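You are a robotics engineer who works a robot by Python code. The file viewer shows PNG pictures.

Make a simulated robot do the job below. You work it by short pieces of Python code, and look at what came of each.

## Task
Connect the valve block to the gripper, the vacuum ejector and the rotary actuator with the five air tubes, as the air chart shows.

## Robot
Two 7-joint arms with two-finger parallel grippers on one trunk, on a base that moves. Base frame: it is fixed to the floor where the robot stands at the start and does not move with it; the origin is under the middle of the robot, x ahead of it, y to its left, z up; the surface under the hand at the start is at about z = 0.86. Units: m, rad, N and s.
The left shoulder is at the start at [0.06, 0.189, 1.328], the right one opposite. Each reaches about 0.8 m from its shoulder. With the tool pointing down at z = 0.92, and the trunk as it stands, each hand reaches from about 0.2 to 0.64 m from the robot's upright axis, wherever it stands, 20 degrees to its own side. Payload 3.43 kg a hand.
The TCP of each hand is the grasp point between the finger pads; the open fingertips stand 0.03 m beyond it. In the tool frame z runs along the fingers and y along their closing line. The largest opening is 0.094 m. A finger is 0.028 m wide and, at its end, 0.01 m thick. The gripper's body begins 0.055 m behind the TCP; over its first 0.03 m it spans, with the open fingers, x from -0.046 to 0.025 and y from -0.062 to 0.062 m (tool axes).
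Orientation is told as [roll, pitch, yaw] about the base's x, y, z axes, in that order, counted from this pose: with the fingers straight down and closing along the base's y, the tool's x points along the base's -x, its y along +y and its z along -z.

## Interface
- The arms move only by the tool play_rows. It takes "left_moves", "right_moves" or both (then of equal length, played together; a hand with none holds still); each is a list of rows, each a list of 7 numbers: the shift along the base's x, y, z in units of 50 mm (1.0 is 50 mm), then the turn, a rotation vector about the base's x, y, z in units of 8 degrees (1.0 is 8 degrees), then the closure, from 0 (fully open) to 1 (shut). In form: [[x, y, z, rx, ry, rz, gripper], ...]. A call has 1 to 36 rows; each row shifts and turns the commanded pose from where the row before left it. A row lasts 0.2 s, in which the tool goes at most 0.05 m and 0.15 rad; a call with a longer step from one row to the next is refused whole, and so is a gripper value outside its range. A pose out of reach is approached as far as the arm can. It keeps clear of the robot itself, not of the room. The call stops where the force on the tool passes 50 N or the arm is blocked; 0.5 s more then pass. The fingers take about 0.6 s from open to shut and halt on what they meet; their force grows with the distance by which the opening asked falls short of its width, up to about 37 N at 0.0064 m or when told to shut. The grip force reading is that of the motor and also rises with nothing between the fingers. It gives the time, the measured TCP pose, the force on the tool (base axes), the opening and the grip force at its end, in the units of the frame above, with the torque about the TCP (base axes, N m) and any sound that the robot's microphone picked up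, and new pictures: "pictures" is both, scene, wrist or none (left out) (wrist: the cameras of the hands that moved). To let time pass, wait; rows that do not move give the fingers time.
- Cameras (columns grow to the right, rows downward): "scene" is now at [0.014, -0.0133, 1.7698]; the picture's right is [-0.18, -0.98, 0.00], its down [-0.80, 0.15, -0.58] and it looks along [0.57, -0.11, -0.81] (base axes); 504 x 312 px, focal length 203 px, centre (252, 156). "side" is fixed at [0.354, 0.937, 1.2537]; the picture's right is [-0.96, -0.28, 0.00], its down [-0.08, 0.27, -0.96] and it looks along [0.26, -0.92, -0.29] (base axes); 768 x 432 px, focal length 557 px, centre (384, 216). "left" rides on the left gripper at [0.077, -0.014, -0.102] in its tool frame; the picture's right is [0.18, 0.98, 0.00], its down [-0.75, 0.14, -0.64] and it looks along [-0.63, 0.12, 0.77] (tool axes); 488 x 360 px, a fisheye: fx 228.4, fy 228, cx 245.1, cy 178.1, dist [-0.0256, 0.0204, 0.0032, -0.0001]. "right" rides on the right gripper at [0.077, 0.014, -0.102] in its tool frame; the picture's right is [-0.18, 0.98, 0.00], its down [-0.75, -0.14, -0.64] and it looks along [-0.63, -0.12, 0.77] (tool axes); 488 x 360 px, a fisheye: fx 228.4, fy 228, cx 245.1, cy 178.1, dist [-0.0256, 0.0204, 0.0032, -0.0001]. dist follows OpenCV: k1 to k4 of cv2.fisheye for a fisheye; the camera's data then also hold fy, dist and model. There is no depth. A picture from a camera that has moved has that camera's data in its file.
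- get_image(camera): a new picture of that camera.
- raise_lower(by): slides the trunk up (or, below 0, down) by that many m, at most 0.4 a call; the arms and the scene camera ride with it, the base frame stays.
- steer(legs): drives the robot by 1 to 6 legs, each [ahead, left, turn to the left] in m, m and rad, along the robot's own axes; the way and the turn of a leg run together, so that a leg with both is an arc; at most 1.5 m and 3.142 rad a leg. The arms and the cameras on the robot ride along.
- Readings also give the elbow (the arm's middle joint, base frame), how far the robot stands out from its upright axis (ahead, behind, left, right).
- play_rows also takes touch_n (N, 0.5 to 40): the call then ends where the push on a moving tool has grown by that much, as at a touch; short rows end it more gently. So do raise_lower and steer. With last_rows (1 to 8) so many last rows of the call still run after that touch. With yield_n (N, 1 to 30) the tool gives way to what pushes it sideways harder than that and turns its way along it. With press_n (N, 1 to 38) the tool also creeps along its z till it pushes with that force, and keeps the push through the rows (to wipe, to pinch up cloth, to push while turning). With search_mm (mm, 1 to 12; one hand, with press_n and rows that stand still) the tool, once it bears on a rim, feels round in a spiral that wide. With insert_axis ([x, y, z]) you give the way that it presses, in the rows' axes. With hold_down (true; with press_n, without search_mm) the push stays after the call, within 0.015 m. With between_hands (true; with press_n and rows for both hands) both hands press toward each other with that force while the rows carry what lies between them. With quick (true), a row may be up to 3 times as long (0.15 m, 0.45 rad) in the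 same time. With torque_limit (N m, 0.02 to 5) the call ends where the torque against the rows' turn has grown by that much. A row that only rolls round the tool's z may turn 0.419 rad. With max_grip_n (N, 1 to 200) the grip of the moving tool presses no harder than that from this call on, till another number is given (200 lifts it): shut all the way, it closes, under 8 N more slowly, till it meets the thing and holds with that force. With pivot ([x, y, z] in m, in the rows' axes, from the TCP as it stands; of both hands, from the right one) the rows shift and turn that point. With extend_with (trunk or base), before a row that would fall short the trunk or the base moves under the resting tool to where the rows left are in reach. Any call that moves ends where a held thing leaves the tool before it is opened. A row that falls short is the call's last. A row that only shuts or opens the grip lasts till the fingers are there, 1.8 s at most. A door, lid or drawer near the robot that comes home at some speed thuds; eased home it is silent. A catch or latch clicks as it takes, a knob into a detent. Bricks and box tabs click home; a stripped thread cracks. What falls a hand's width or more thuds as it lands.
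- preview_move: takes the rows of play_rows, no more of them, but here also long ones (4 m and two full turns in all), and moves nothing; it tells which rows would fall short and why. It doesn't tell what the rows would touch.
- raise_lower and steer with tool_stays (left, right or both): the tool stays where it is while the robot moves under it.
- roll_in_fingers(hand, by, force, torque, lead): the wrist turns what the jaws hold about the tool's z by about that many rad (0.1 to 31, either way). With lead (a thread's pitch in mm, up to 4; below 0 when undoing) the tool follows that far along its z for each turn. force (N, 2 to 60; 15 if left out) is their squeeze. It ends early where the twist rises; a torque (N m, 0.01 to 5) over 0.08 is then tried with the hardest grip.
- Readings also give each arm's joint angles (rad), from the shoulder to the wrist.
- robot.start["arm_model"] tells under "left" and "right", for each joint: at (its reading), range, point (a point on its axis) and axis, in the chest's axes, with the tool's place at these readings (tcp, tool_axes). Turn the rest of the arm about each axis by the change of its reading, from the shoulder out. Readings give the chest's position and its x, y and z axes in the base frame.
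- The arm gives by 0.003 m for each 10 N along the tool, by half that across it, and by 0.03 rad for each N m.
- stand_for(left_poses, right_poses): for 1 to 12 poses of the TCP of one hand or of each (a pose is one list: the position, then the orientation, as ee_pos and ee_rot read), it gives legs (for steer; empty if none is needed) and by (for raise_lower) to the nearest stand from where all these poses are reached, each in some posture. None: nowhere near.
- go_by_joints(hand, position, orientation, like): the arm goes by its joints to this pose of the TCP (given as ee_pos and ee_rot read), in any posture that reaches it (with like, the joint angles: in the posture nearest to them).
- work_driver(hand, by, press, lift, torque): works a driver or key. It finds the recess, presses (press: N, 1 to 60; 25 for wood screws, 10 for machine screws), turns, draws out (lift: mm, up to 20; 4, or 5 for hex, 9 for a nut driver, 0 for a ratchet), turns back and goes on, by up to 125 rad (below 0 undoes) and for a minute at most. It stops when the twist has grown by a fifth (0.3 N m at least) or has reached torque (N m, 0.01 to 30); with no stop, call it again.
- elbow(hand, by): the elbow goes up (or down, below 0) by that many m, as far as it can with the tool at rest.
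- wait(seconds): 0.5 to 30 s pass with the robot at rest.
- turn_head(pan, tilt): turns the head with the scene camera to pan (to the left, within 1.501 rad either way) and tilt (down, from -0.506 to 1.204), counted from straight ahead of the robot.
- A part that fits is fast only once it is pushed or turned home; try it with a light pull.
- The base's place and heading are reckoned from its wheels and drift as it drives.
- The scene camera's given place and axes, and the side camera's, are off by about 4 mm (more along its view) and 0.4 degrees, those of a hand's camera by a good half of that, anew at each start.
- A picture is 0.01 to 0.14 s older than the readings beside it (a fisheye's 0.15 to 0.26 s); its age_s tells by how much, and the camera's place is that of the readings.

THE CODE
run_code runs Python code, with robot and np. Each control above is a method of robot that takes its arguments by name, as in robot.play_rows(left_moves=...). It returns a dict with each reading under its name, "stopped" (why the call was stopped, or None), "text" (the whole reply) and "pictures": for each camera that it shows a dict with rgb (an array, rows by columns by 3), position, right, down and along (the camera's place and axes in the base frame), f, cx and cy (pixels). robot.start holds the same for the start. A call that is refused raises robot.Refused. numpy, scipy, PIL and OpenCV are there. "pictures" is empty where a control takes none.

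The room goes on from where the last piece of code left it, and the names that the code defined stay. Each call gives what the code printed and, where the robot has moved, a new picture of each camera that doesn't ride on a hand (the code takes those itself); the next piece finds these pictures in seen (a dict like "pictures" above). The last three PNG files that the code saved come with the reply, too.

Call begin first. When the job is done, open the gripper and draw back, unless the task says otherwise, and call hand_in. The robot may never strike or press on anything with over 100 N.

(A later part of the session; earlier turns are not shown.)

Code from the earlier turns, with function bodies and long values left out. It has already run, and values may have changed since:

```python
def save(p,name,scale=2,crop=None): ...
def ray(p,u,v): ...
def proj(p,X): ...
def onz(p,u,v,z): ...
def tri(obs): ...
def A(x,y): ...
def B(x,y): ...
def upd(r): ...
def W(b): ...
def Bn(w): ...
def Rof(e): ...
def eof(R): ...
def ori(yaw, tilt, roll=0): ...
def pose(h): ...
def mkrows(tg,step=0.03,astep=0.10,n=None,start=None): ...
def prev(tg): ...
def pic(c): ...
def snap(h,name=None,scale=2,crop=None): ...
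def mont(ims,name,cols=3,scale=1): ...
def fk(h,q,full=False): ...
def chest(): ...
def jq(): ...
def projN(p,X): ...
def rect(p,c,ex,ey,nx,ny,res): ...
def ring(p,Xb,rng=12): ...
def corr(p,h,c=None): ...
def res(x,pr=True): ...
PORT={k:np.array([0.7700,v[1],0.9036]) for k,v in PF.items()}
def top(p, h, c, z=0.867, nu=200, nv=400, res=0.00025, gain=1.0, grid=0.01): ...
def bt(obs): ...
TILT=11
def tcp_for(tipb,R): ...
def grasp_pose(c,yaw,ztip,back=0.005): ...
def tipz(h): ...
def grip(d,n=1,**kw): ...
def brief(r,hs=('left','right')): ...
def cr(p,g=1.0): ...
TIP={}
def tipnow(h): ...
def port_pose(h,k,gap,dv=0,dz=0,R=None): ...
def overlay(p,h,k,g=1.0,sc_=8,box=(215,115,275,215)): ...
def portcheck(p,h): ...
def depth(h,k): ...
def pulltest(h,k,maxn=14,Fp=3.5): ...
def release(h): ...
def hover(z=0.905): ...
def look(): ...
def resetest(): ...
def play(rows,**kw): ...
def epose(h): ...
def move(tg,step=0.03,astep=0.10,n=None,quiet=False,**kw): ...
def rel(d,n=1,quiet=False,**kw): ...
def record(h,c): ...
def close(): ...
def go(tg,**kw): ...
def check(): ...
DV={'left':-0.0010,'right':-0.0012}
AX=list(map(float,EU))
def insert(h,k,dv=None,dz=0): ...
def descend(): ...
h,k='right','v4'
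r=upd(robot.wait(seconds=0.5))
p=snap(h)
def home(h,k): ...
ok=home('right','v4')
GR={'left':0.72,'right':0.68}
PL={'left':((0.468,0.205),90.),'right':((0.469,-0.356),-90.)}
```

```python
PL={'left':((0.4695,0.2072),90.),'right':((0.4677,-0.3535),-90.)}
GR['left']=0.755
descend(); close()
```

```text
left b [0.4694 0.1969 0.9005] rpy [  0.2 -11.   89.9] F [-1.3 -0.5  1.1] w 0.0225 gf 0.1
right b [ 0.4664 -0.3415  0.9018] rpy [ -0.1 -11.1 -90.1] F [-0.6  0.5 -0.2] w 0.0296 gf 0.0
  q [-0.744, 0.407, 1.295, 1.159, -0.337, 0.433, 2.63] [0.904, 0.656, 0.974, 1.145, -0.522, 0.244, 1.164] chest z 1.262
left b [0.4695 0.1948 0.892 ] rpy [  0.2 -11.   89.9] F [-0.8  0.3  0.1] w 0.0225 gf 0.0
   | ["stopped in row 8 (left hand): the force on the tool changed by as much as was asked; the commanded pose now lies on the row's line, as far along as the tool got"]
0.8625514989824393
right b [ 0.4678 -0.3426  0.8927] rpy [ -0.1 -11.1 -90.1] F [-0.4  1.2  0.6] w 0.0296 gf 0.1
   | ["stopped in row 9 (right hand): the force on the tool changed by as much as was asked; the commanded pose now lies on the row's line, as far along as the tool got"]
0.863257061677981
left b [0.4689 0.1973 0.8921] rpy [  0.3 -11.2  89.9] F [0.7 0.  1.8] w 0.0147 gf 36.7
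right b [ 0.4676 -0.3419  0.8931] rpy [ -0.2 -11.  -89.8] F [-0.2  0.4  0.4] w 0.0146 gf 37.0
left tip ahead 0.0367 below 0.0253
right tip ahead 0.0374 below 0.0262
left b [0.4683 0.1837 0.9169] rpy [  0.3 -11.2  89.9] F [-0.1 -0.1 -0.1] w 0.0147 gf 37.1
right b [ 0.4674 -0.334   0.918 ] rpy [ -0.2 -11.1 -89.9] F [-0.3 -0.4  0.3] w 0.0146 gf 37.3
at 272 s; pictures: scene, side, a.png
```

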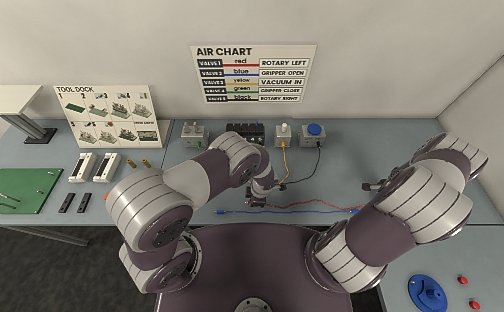

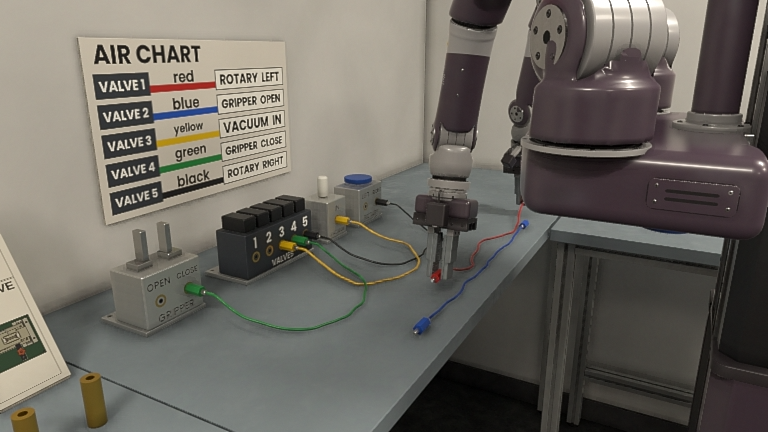

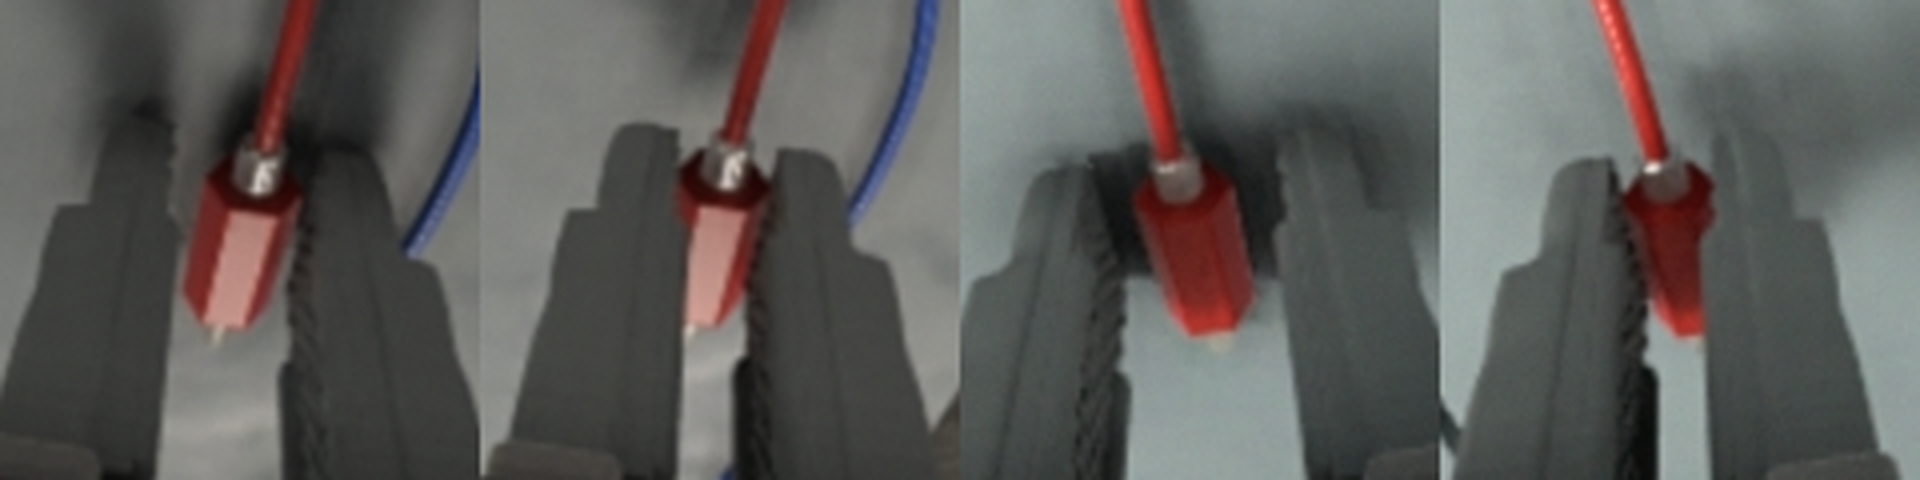

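```python
AS={'left':'v1','right':'left'}
go({'left':(W([0.51,0.19,1.05]),ori(85,TILT)),'right':(W([0.51,-0.29,1.05]),ori(-85,TILT))},step=0.015,astep=0.07)
go({'left':(W([0.63,0.26,1.09]),ori(40,TILT)),'right':(W([0.63,-0.15,1.09]),ori(-40,TILT))},step=0.015,astep=0.07)
go({h:port_pose(h,AS[h],0.03,0,0.14) for h in AS},step=0.015,astep=0.07); upd(robot.wait(seconds=1))
go({h:port_pose(h,AS[h],0.014,DV[h],0.035) for h in AS},step=0.012)
go({h:port_pose(h,AS[h],0.010,DV[h],0.0) for h in AS},step=0.005,touch_n=5)
pp=check()
```

```text
left b [0.5102 0.1902 1.05  ] rpy [ -0.1 -10.7  85.4] F [ 0.7 -0.3  0.4] w 0.0147 gf 36.7
right b [ 0.51   -0.2881  1.0498] rpy [  0.2 -10.7 -85.5] F [-0.1 -0.7 -0.1] w 0.0146 gf 36.8
  q [-0.682, 0.072, 1.087, 1.367, -0.232, 0.731, 2.354] [0.733, 0.243, 0.843, 1.478, -0.293, 0.454, 1.012] chest z 1.262
left b [0.631  0.261  1.0901] rpy [ -0.5 -11.1  40.1] F [-1.  -0.2 -0.4] w 0.0147 gf 37.2
right b [ 0.6302 -0.1484  1.0908] rpy [ -0.2 -11.2 -39.8] F [ 0.8 -0.3  0.3] w 0.0146 gf 36.5
  q [-0.365, 0.157, 0.92, 1.302, -0.267, 0.677, 1.265] [0.318, 0.239, 0.724, 1.485, -0.152, 0.515, 0.501] chest z 1.2633
left b [0.7011 0.2977 1.0703] rpy [  0.2 -10.8  -0.6] F [-0.4 -0.3 -0.2] w 0.0147 gf 37.8
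right b [ 0.7016 -0.0776  1.0687] rpy [  0.  -10.9   0.1] F [-0.3  0.1 -0.2] w 0.0146 gf 36.7
  q [-0.185, 0.391, 0.798, 1.159, -0.065, 0.607, 0.227] [0.178, 0.456, 0.644, 1.297, 0.065, 0.557, -0.232] chest z 1.2627
left b [0.721 0.296 0.965] rpy [ -0.3 -11.2   0. ] F [ 1.  -0.4 -0.1] w 0.0147 gf 37.2
right b [ 0.717  -0.0813  0.9641] rpy [  0.  -10.9   0.1] F [ 0.3  0.4 -0.5] w 0.0146 gf 37.5
  q [-0.178, 0.698, 0.801, 0.99, -0.07, 0.461, 0.239] [0.178, 0.749, 0.661, 1.122, 0.084, 0.419, -0.255] chest z 1.2627
left b [0.7236 0.2954 0.9301] rpy [  0.4 -11.   -0. ] F [ 0.1  0.2 -0.7] w 0.0147 gf 37.1
right b [ 0.7233 -0.0815  0.931 ] rpy [  0.  -11.5   0. ] F [-0.3 -0.2 -0.6] w 0.0146 gf 36.4
  q [-0.182, 0.813, 0.785, 0.922, -0.096, 0.433, 0.267] [0.176, 0.855, 0.656, 1.054, 0.096, 0.379, -0.265] chest z 1.2628
   tip-port mm [-9.3 -1.3 -1.5]
left []
   tip-port mm [-9.3 -2.9  1.1]
right []
at 288 s; pictures: scene, side, a.png, b.png
```

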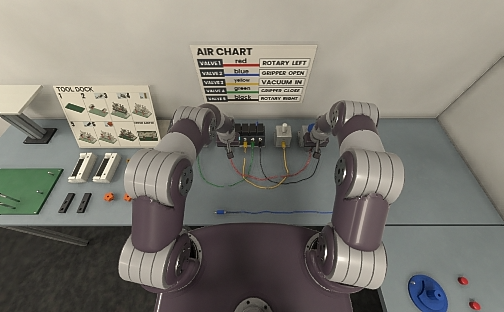

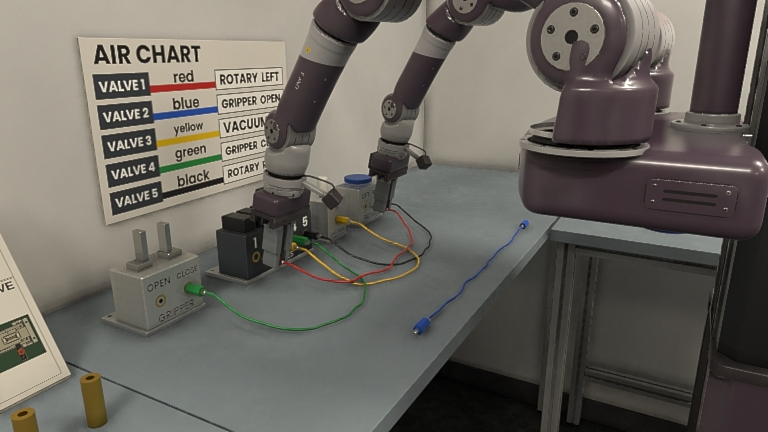

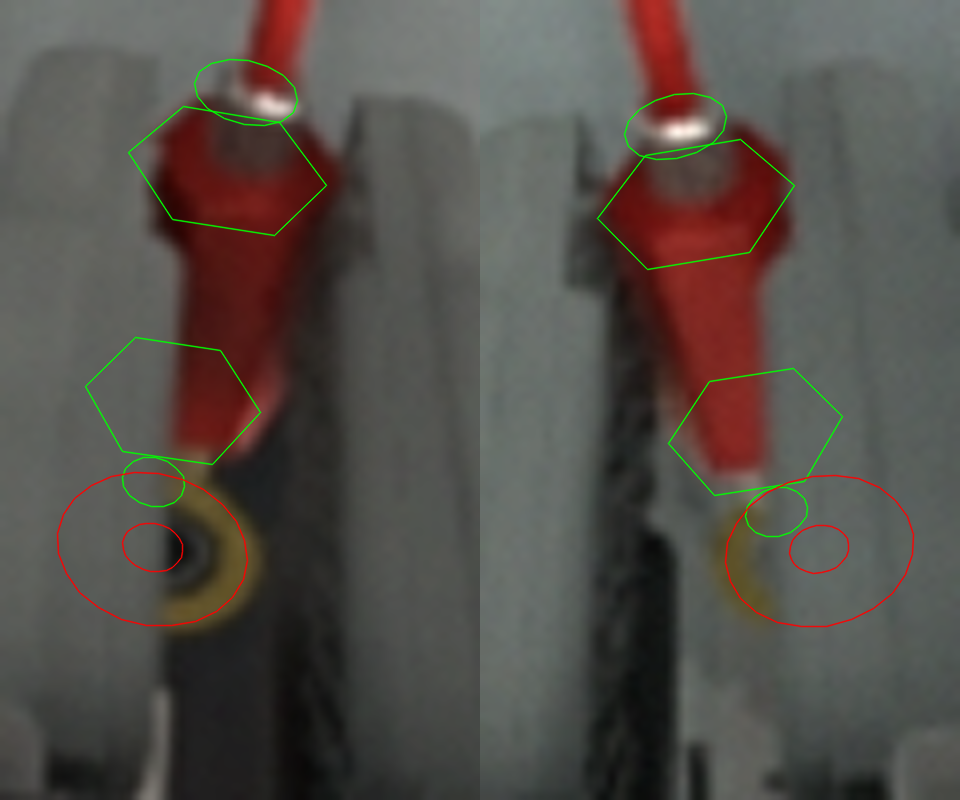

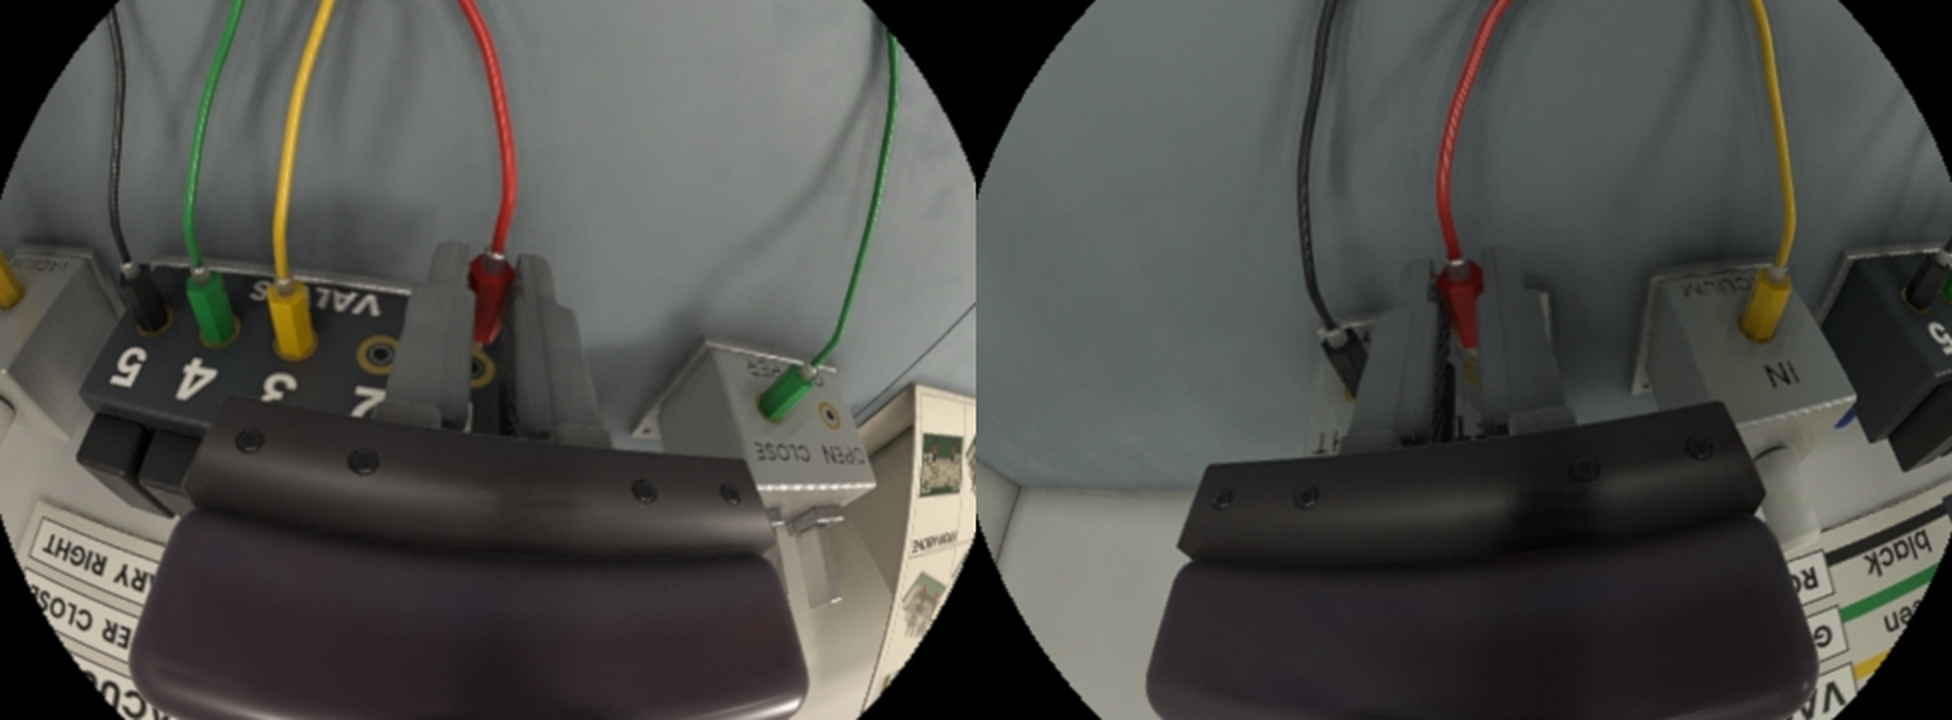

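```python
def curdv(h,k):
    p,R=epose(h); return Bn(p+R@TIP[h][0])[1]-PORT[k][1]
def insert(h,k,dv=None,dz=0):
    dv=DV[h] if dv is None else dv
    move({h:port_pose(h,k,0.005,dv=dv,dz=dz)},step=0.006); depth(h,k)
    rel({h:[0.011,0,0]},8,touch_n=7); r=upd(robot.wait(seconds=0.5)); brief(r,[h]); d=depth(h,k)
    F=Bn(r[h+'_mean force'])
    if d[0]<2.0 or F[0]<-6: print('not entered'); return False
    rel({h:[0,np.clip(F[1]*0.0004,-.002,.002),np.clip(F[2]*0.0004,-.002,.002)]},quiet=True)
    return home(h,k)
cor={'left':0.001,'right':0.0015}
for h in AS:
    dv=curdv(h,AS[h])+cor[h]; print('dv',dv)
    ok=insert(h,AS[h],dv); print(h,AS[h],ok)
    if not ok: break
    release(h)
save(pic('side'),'b.png',4,(110,170,440,340))
```

```text
dv -5.999229020542483e-05
left b [0.7284 0.2968 0.9298] rpy [ -0.1 -10.8   0. ] F [-0.2 -0.   0.6] w 0.0147 gf 37.4
   tip-port mm [-5.1 -0.4 -0.7]
left b [0.7382 0.2964 0.9288] rpy [ -0.1 -10.7  -0. ] F [-3.6 -1.3 -0.2] w 0.0147 gf 37.2
left b [0.7382 0.2965 0.9288] rpy [ -0.1 -10.8  -0. ] F [-3.8 -1.4  0.4] w 0.0147 gf 37.1
   tip-port mm [ 4.7 -0.7 -1.8]
left b [0.7467 0.2961 0.9304] rpy [  0.  -10.1  -0.1] F [-9.7  0.8  2.4] w 0.0147 gf 37.8
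   | ['heard: snap']
left b [0.7468 0.2961 0.9304] rpy [  0.  -10.1  -0.1] F [-13.6   0.7   3. ] w 0.0147 gf 36.6
   tip-port mm [13.  -1.1 -0.6]
  pull F [-10.4   1.    4.1] depth 13.0 []
  pull F [-5.3  2.5  3.3] depth 13.0 []
  pull F [-4.7  1.1  1.5] depth 12.9 []
  pull F [-1.7  1.5  1.9] depth 12.8 []
  pull F [-0.2  1.7  0. ] depth 12.9 []
  pull F [ 3.5  1.8 -1.3] depth 12.8 []
  pull F [ 4.5  3.2 -0.9] depth 12.9 []
left v1 True
left b [0.7462 0.2959 0.9299] rpy [ -0.2 -11.    0.4] F [0.1 4.2 0.9] w 0.0147 gf 37.3
left b [0.7457 0.2958 0.9293] rpy [ -0.2 -11.    0.4] F [-0.3  1.3  0. ] w 0.0216 gf 0.1
left b [0.7394 0.296  0.9602] rpy [ -0.2 -11.    0.4] F [ 0.5 -0.2 -1.3] w 0.0216 gf 0.0
left b [0.7085 0.2955 1.0003] rpy [ -0.2 -11.    0.4] F [-0.4  0.6 -0.2] w 0.0216 gf 0.1
dv -0.0003132311474960555
right b [ 0.7276 -0.0787  0.9296] rpy [  0.1 -10.9   0. ] F [ 0.3 -0.1 -0.4] w 0.0146 gf 36.9
   tip-port mm [-5.1 -0.2 -0.8]
right b [ 0.7339 -0.0803  0.9301] rpy [ -0.1 -10.9   0. ] F [-1.2 -0.5 -0.3] w 0.0146 gf 36.9
   | ["stopped in row 7 (right hand): the force on the tool changed by as much as was asked; the commanded pose now lies on the row's line, as far along as the tool got"]
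right b [ 0.7339 -0.0798  0.93  ] rpy [  0.1 -10.9   0. ] F [-0.1  0.  -0.4] w 0.0146 gf 37.2
   tip-port mm [ 1.3 -1.3 -0.4]
not entered
right left False
at 307 s; pictures: scene, side, b.png
```

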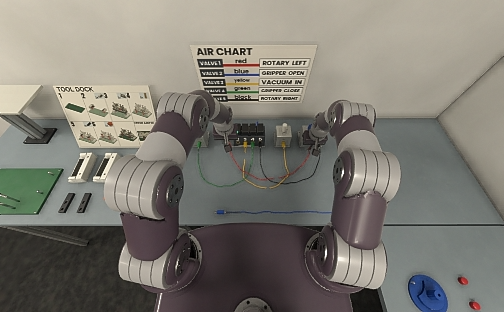

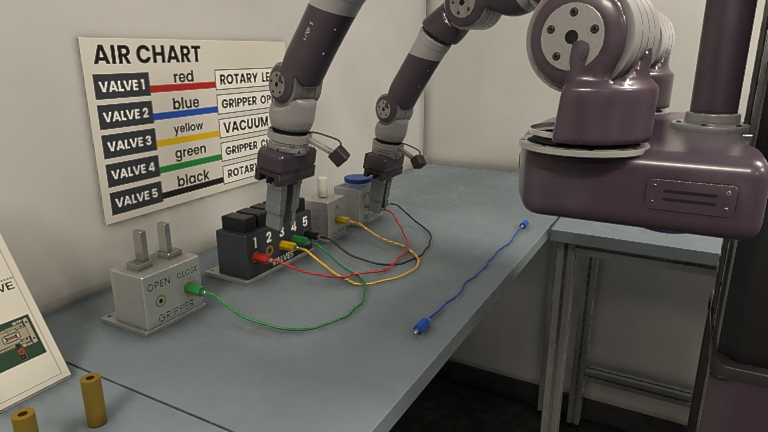

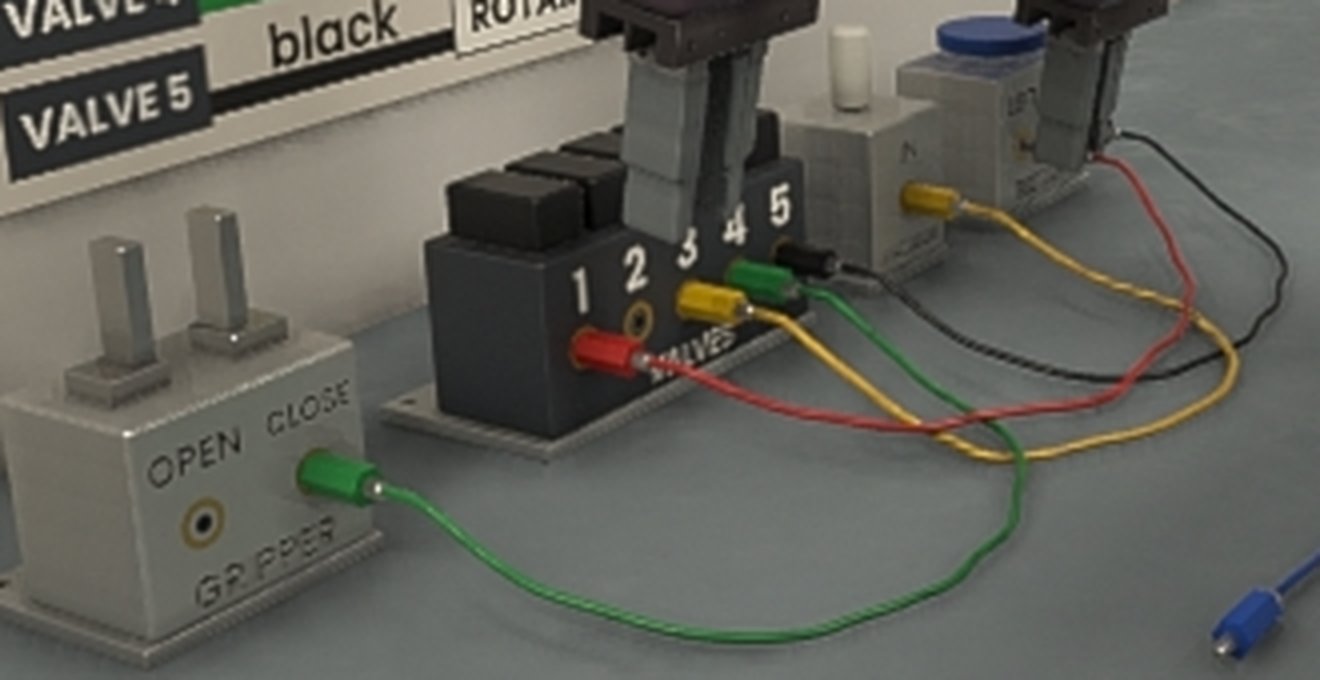

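```python
h,k='right','left'
p=snap(h); i1=overlay(p,h,k,1.8)
for i in range(3):
    rel({h:[0.0015,0,0]},1,quiet=True); r=upd(robot.wait(seconds=0.5)); brief(r,[h]); depth(h,k)
    if np.linalg.norm(r[h+'_mean force'])>6: break
p=snap(h); mont([i1,overlay(p,h,k,1.8)],'a.png',2)
```

```text
right b [ 0.7355 -0.0787  0.9316] rpy [ -0.1 -10.9  -0. ] F [-1.4 -1.7  1.1] w 0.0146 gf 37.0
   tip-port mm [ 2.8 -0.3  1.2]
right b [ 0.7346 -0.0801  0.9297] rpy [ -0.1 -10.8   0.1] F [-2.2 -1.6  0.6] w 0.0146 gf 36.2
   tip-port mm [ 1.9 -1.6 -0.7]
right b [ 0.7358 -0.0791  0.9312] rpy [ -0.1 -10.7   0.1] F [-3.5 -2.   1. ] w 0.0146 gf 37.0
   tip-port mm [ 3.  -0.6  0.7]
at 310 s; pictures: scene, side, a.png
```

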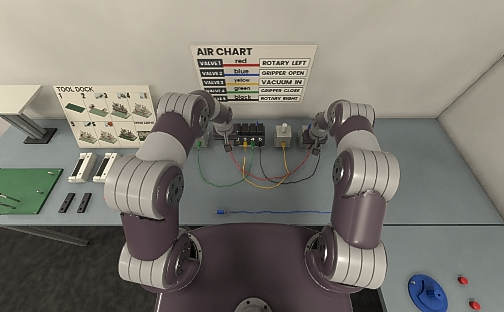

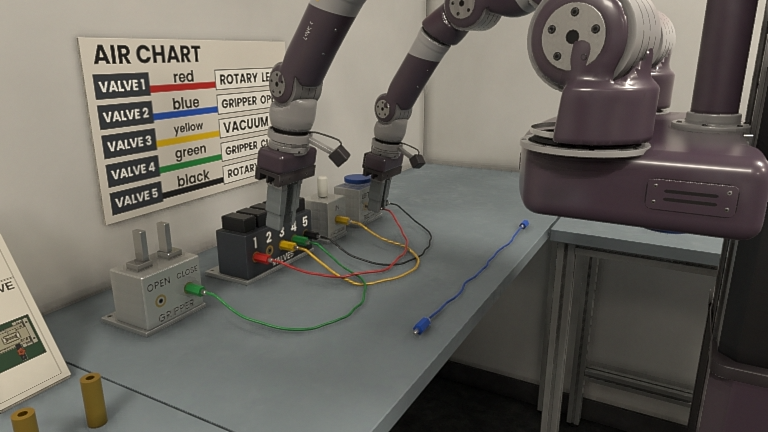

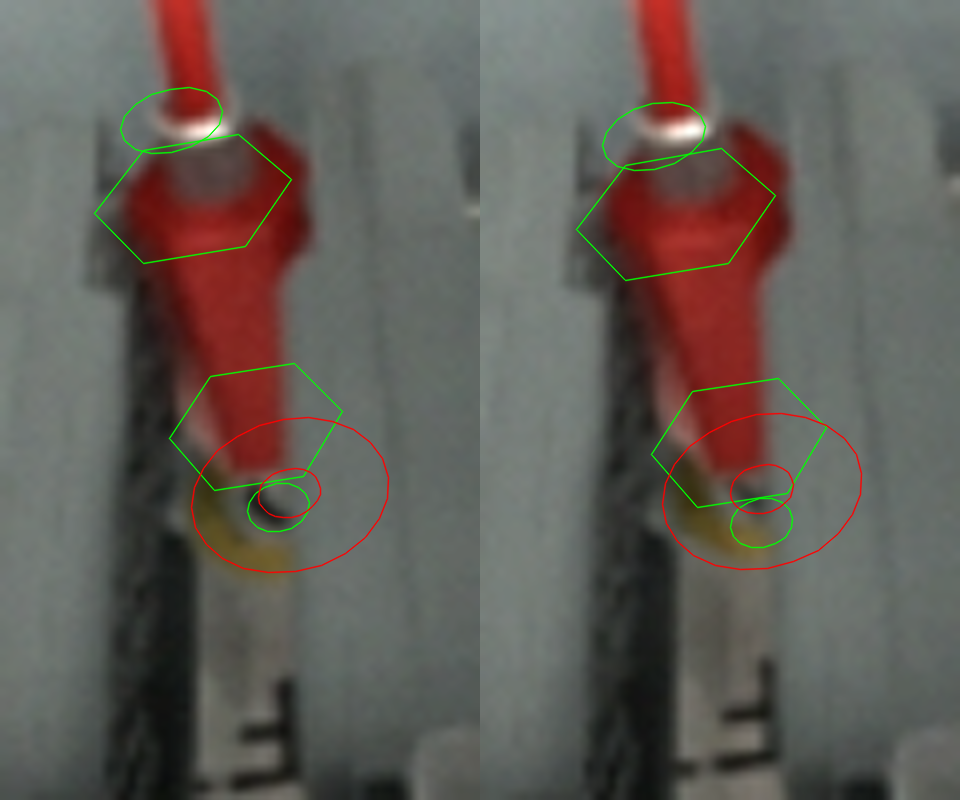

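```python
rel({h:[0,-0.0008,0.0006]},quiet=True)
rel({h:[0.003,0,0]},3,quiet=True); r=upd(robot.wait(seconds=0.5)); brief(r,[h]); d=depth(h,k)
if d[0]>3.5 and Bn(r[h+'_mean force'])[0]>-7:
    ok=home(h,k); print(ok)
    if ok: release(h)
save(pic('side'),'b.png',4,(110,170,440,340))
```

```text
right b [ 0.7379 -0.0785  0.9312] rpy [  0.1 -10.3   0.1] F [-5.6  0.2 -0.6] w 0.0146 gf 36.9
   tip-port mm [5.  0.  0.4]
right b [ 0.7453 -0.0798  0.9295] rpy [ 0.1 -9.9  0. ] F [-10.7  -0.1   0.9] w 0.0146 gf 36.9
   | ['heard: snap']
right b [ 0.7453 -0.0798  0.9295] rpy [ 0.1 -9.9  0. ] F [-13.7  -0.    2.6] w 0.0146 gf 37.2
   tip-port mm [12.2 -1.3 -1.5]
  pull F [-10.3   0.4   1. ] depth 12.1 []
  pull F [-6.1  0.4 -0.5] depth 12.2 []
  pull F [-4.   0.5 -1.5] depth 12.2 []
  pull F [ 0.1  1.2 -5.5] depth 12.1 []
  pull F [ 2.2  1.9 -3.2] depth 12.2 []
  pull F [ 1.7  1.9 -3.6] depth 12.2 []
  pull F [ 5.7  1.8 -4.6] depth 11.4 []
True
right b [ 0.7442 -0.0798  0.9304] rpy [  0.3 -10.7   0. ] F [ 0.   1.6 -2.9] w 0.0146 gf 36.8
right b [ 0.7455 -0.0809  0.9318] rpy [  0.3 -10.6   0. ] F [ 0.2  0.8 -0.8] w 0.0216 gf 0.0
right b [ 0.7369 -0.0802  0.9619] rpy [  0.3 -10.7   0. ] F [ 0.2  0.  -0.2] w 0.0216 gf 0.0
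right b [ 0.7063 -0.0796  1.0008] rpy [  0.2 -10.7   0.1] F [-0.3  0.2  0.5] w 0.0216 gf 0.1
at 324 s; pictures: scene, side, b.png
```

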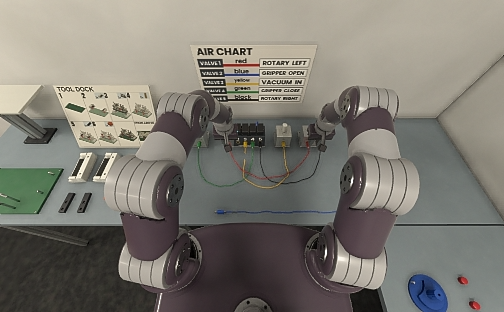

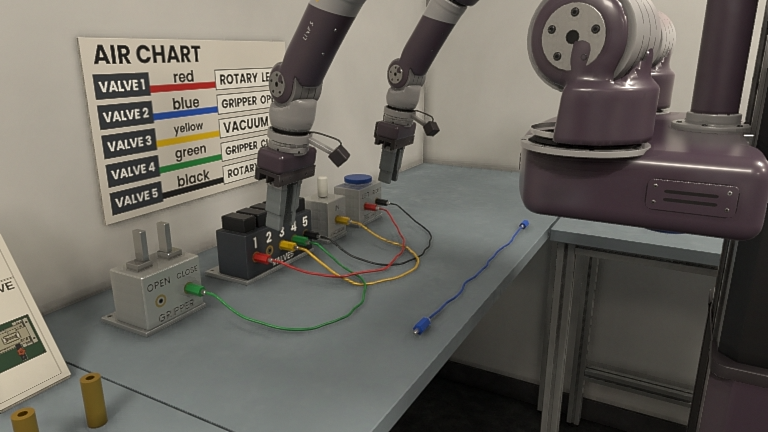

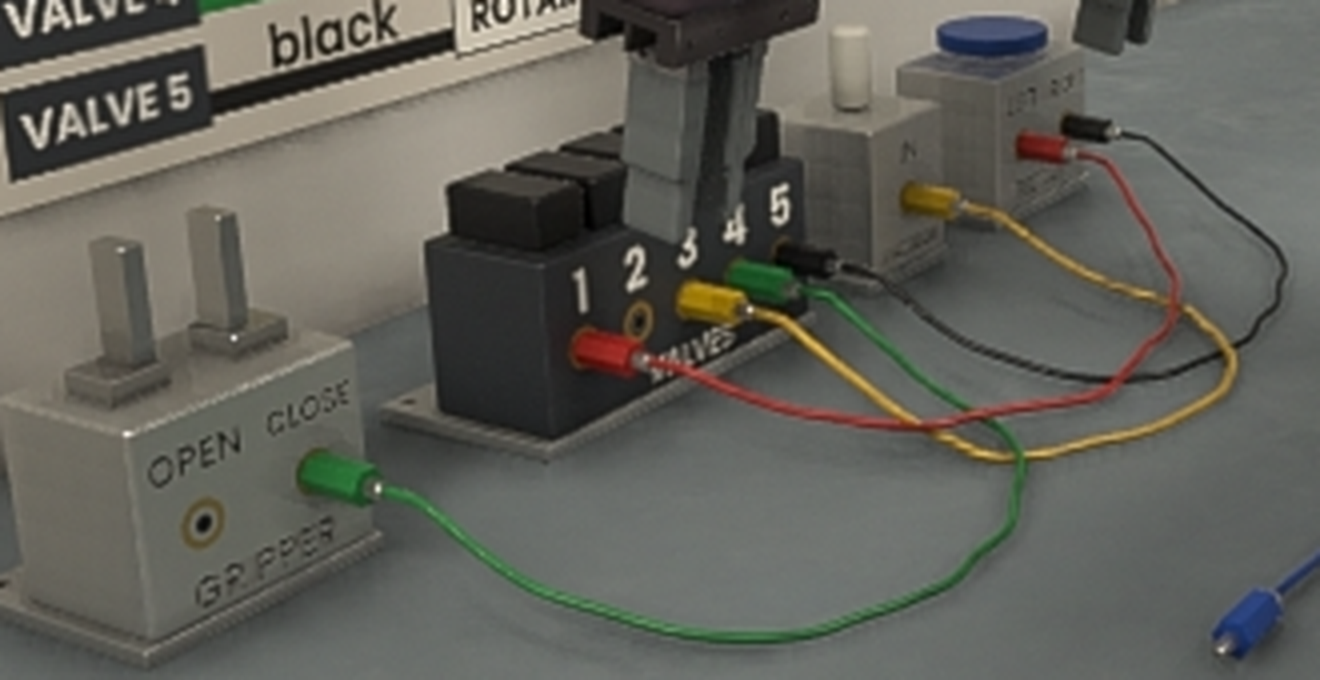

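```python
GR={'left':0.68,'right':0.68}
go({'left':(W([0.62,0.33,1.01]),ori(65,TILT)),'right':(W([0.61,-0.15,1.01]),ori(-65,TILT))})
PL={'left':((0.437,0.324),90.),'right':((0.439,-0.231),-90.)}
go({h:grasp_pose(*PL[h],0.96) for h in PL},step=0.02)
pp=hover()
print(prev({h:grasp_pose(*PL[h],0.862) for h in PL}))
```

```text
left b [0.6181 0.3288 1.011 ] rpy [  0.2 -11.2  64.9] F [-0.  -0.3  0.7] w 0.0297 gf 0.1
right b [ 0.6103 -0.151   1.0089] rpy [ -0.1 -10.8 -65.2] F [-0.1 -0.2 -0.5] w 0.0296 gf 0.1
  q [-0.223, 0.271, 1.052, 1.253, -0.368, 0.555, 1.67] [0.307, 0.36, 0.876, 1.393, -0.358, 0.41, 1.152] chest z 1.2613
left b [0.4399 0.3152 0.9894] rpy [ -0.1 -11.1  90. ] F [0.6 0.1 0.1] w 0.0297 gf 0.0
right b [ 0.4399 -0.2192  0.9909] rpy [ -0.2 -11.2 -89.8] F [ 0.3 -0.8  0.2] w 0.0296 gf 0.0
  q [-0.457, -0.138, 1.363, 1.7, -0.539, 0.344, 2.548] [0.709, -0.01, 1.293, 1.55, -0.707, 0.234, 1.541] chest z 1.2696
left b [0.4368 0.3141 0.9347] rpy [ -0.1 -11.1  90. ] F [ 0.4  0.5 -1.3] w 0.0297 gf 0.1
right b [ 0.4379 -0.2229  0.9377] rpy [  0.2 -11.1 -90.2] F [ 0.3 -1.   0.3] w 0.0296 gf 0.1
  q [-0.464, -0.017, 1.56, 1.454, -0.654, 0.286, 2.677] [0.719, 0.077, 1.515, 1.281, -0.822, 0.199, 1.656] chest z 1.2697
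every row is in reach
at 333 s; pictures: scene, side, a.png, b.png
```

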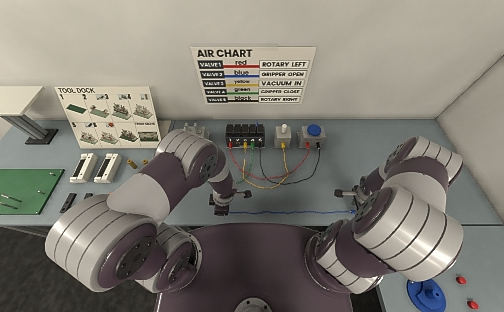

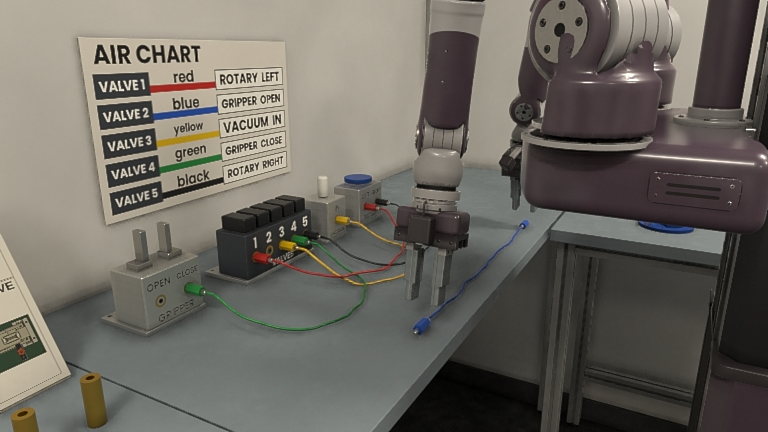

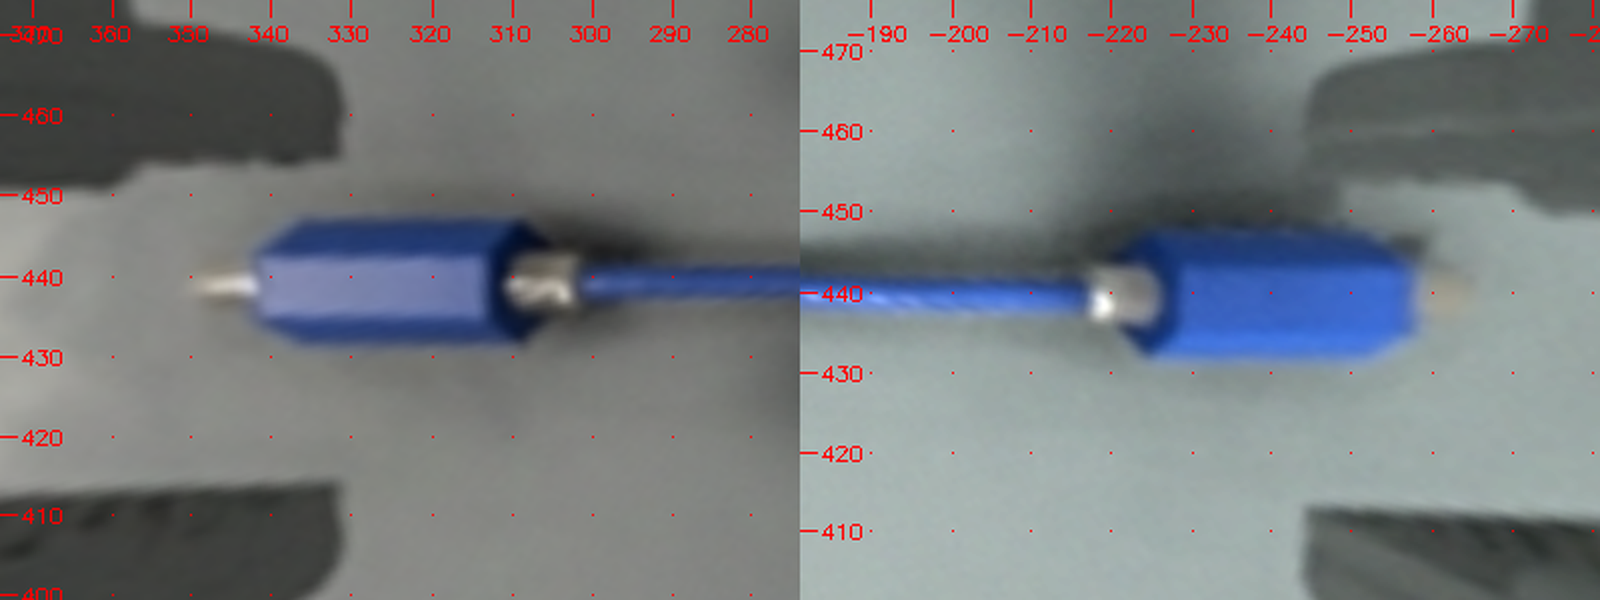

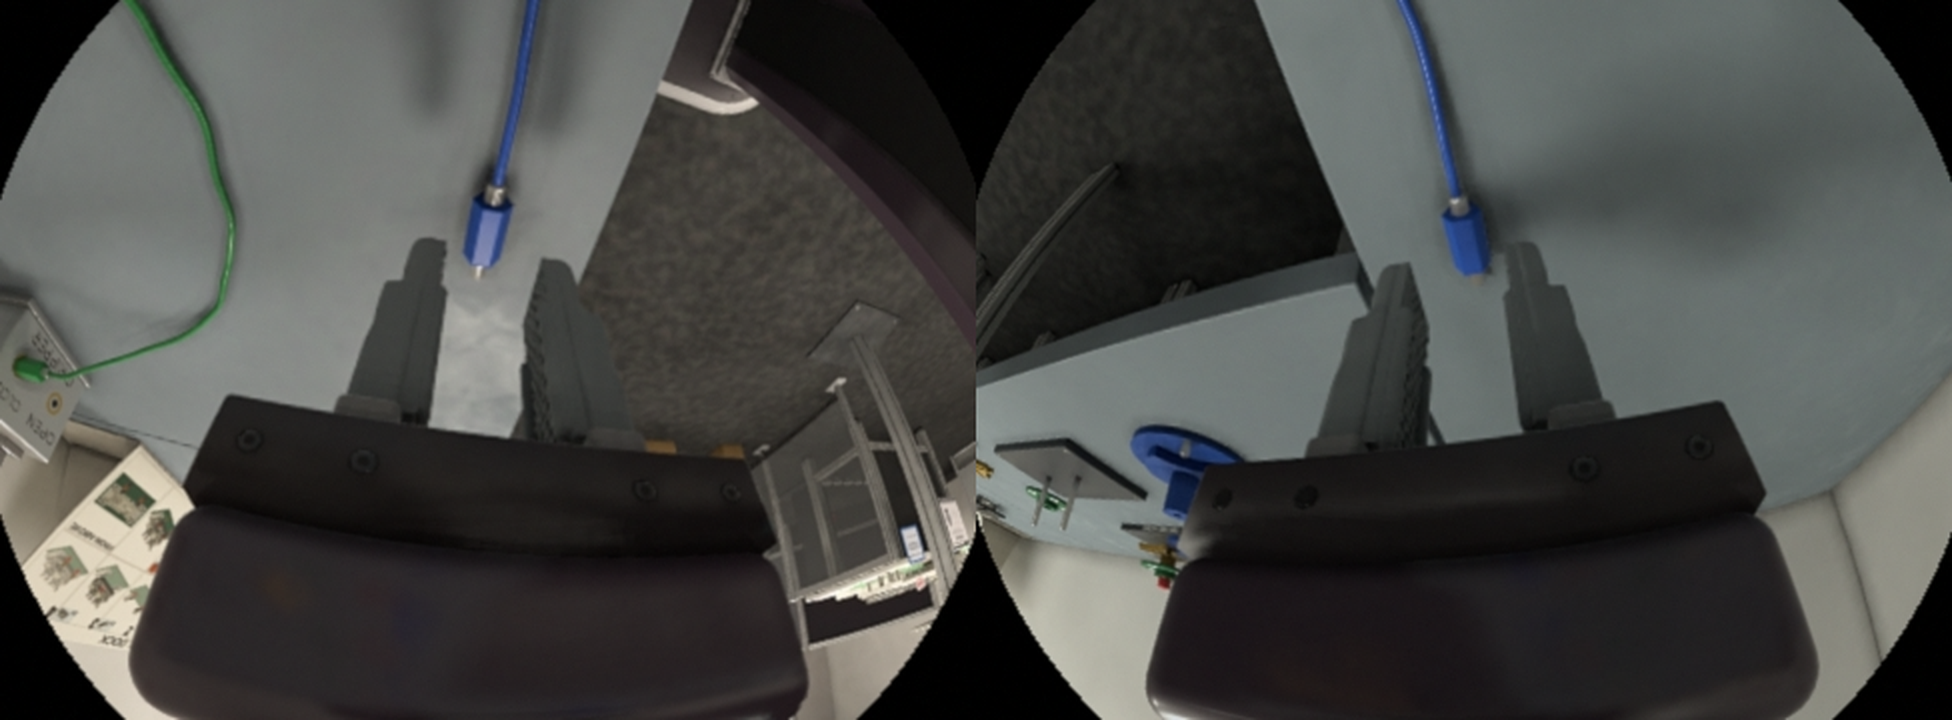

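```python
PL={'left':((0.4395,0.3222),90.),'right':((0.4400,-0.2380),-90.)}
descend(); close()
```

```text
left b [0.4387 0.3102 0.9011] rpy [  0.1 -10.7  89.8] F [-0.6 -0.   0.5] w 0.0297 gf 0.1
right b [ 0.4414 -0.2279  0.9007] rpy [  0.1 -11.  -90.2] F [ 0.2 -0.7 -0.9] w 0.0296 gf 0.0
  q [-0.468, 0.12, 1.606, 1.314, -0.73, 0.25, 2.759] [0.728, 0.201, 1.587, 1.098, -0.86, 0.19, 1.686] chest z 1.2694
left b [0.4385 0.3094 0.8923] rpy [  0.1 -10.7  89.8] F [-0.2  0.2 -0.7] w 0.0297 gf 0.2
   | ["stopped in row 8 (left hand): the force on the tool changed by as much as was asked; the commanded pose now lies on the row's line, as far along as the tool got"]
0.8628175045853108
right b [ 0.4407 -0.2294  0.8924] rpy [ -0.1 -11.1 -90.2] F [-0.  -0.3  0.1] w 0.0296 gf 0.1
   | ["stopped in row 8 (right hand): the force on the tool changed by as much as was asked; the commanded pose now lies on the row's line, as far along as the tool got"]
0.8629627863527594
left b [0.4396 0.3085 0.8939] rpy [  0.3 -10.8  89.9] F [-0.3 -0.   0.3] w 0.0146 gf 37.2
right b [ 0.4406 -0.2265  0.8927] rpy [ -0.1 -11.1 -90.2] F [ 0.3 -0.4  0.3] w 0.0146 gf 36.8
left tip ahead 0.0383 below 0.0258
right tip ahead 0.0361 below 0.0256
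left b [0.4377 0.2975 0.9159] rpy [  0.2 -10.8  89.9] F [-0.3  0.8 -0.2] w 0.0146 gf 36.7
right b [ 0.4401 -0.22    0.9186] rpy [ -0.1 -11.1 -90.2] F [ 0.7 -0.   0.2] w 0.0146 gf 37.1
at 343 s; pictures: scene, side, a.png
```

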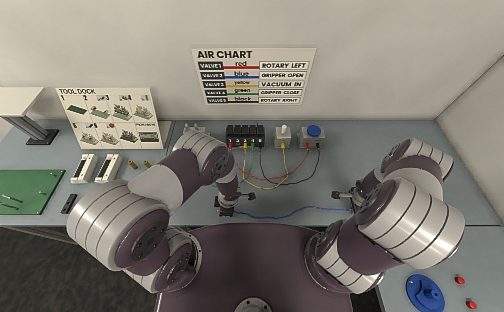

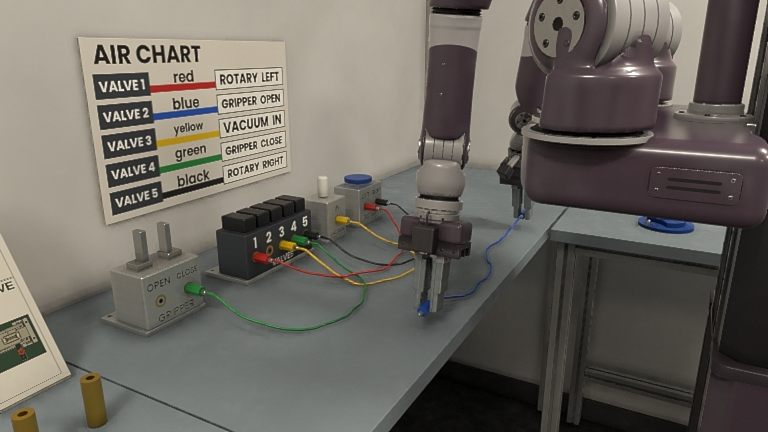

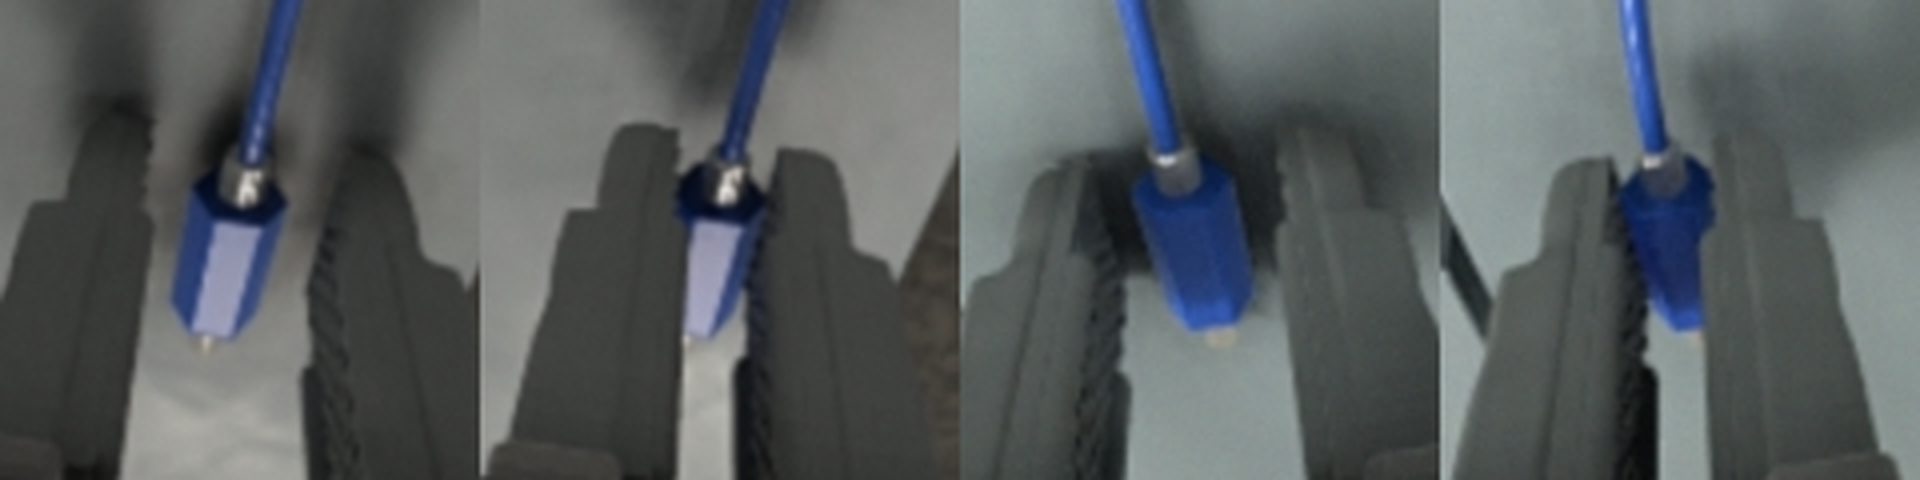

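```python
AS={'left':'open','right':'v2'}
go({'left':(W([0.48,0.30,1.05]),ori(85,TILT)),'right':(W([0.48,-0.18,1.05]),ori(-85,TILT))},step=0.015,astep=0.07)
go({'left':(W([0.60,0.41,1.13]),ori(50,TILT)),'right':(W([0.60,0.04,1.13]),ori(-50,TILT))},step=0.015,astep=0.07)
go({h:port_pose(h,AS[h],0.025,0,0.18) for h in AS},step=0.015,astep=0.07); upd(robot.wait(seconds=1))
go({h:port_pose(h,AS[h],0.010,DV[h],0.04) for h in AS},step=0.012)
pp=check()
```

```text
left b [0.4802 0.2994 1.0497] rpy [ -0.1 -10.7  85.2] F [ 0.9  0.2 -0.6] w 0.0146 gf 36.6
right b [ 0.4806 -0.179   1.0506] rpy [  0.1 -11.1 -85.2] F [-0.2 -0.1 -0.3] w 0.0146 gf 37.4
  q [-0.438, -0.061, 1.049, 1.791, -0.408, 0.459, 2.3] [0.517, 0.012, 0.969, 1.798, -0.572, 0.297, 1.513] chest z 1.2741
left b [0.6007 0.4095 1.1329] rpy [ -0.4 -11.1  50. ] F [ 0.  -0.9  0.1] w 0.0146 gf 36.8
right b [0.6007 0.0401 1.1287] rpy [ -0.1 -10.9 -50.1] F [-0.2 -0.6 -0.4] w 0.0146 gf 37.2
  q [0.01, 0.044, 0.717, 1.681, -0.262, 0.581, 1.073] [-0.202, 0.091, 0.688, 1.663, -0.288, 0.627, 1.302] chest z 1.2688
left b [0.7057 0.505  1.1092] rpy [  0.2 -11.   -0. ] F [-0.1  0.6 -0.1] w 0.0146 gf 36.9
right b [0.71   0.2623 1.1093] rpy [  0.2 -11.1   0.1] F [0.1 0.  0.1] w 0.0146 gf 37.0
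  q [0.281, 0.468, 0.536, 1.274, 0.079, 0.681, -0.335] [-0.539, 0.709, 0.387, 1.025, -0.129, 0.852, 0.611] chest z 1.2608
left b [0.7225 0.5009 0.9717] rpy [  0.2 -11.   -0. ] F [-0.6  0.7  0. ] w 0.0146 gf 37.2
right b [0.7223 0.2602 0.9704] rpy [  0.1 -11.1   0.1] F [ 0.2 -0.1 -1.2] w 0.0146 gf 37.5
  q [0.264, 0.792, 0.592, 1.11, 0.103, 0.463, -0.351] [-0.518, 1.012, 0.428, 0.883, -0.155, 0.651, 0.63] chest z 1.2626
   tip-port mm [-9.1 -0.5 41.4]
left []
   tip-port mm [-11.4  -0.7  40.1]
right []
at 359 s; pictures: scene, side, a.png, b.png
```

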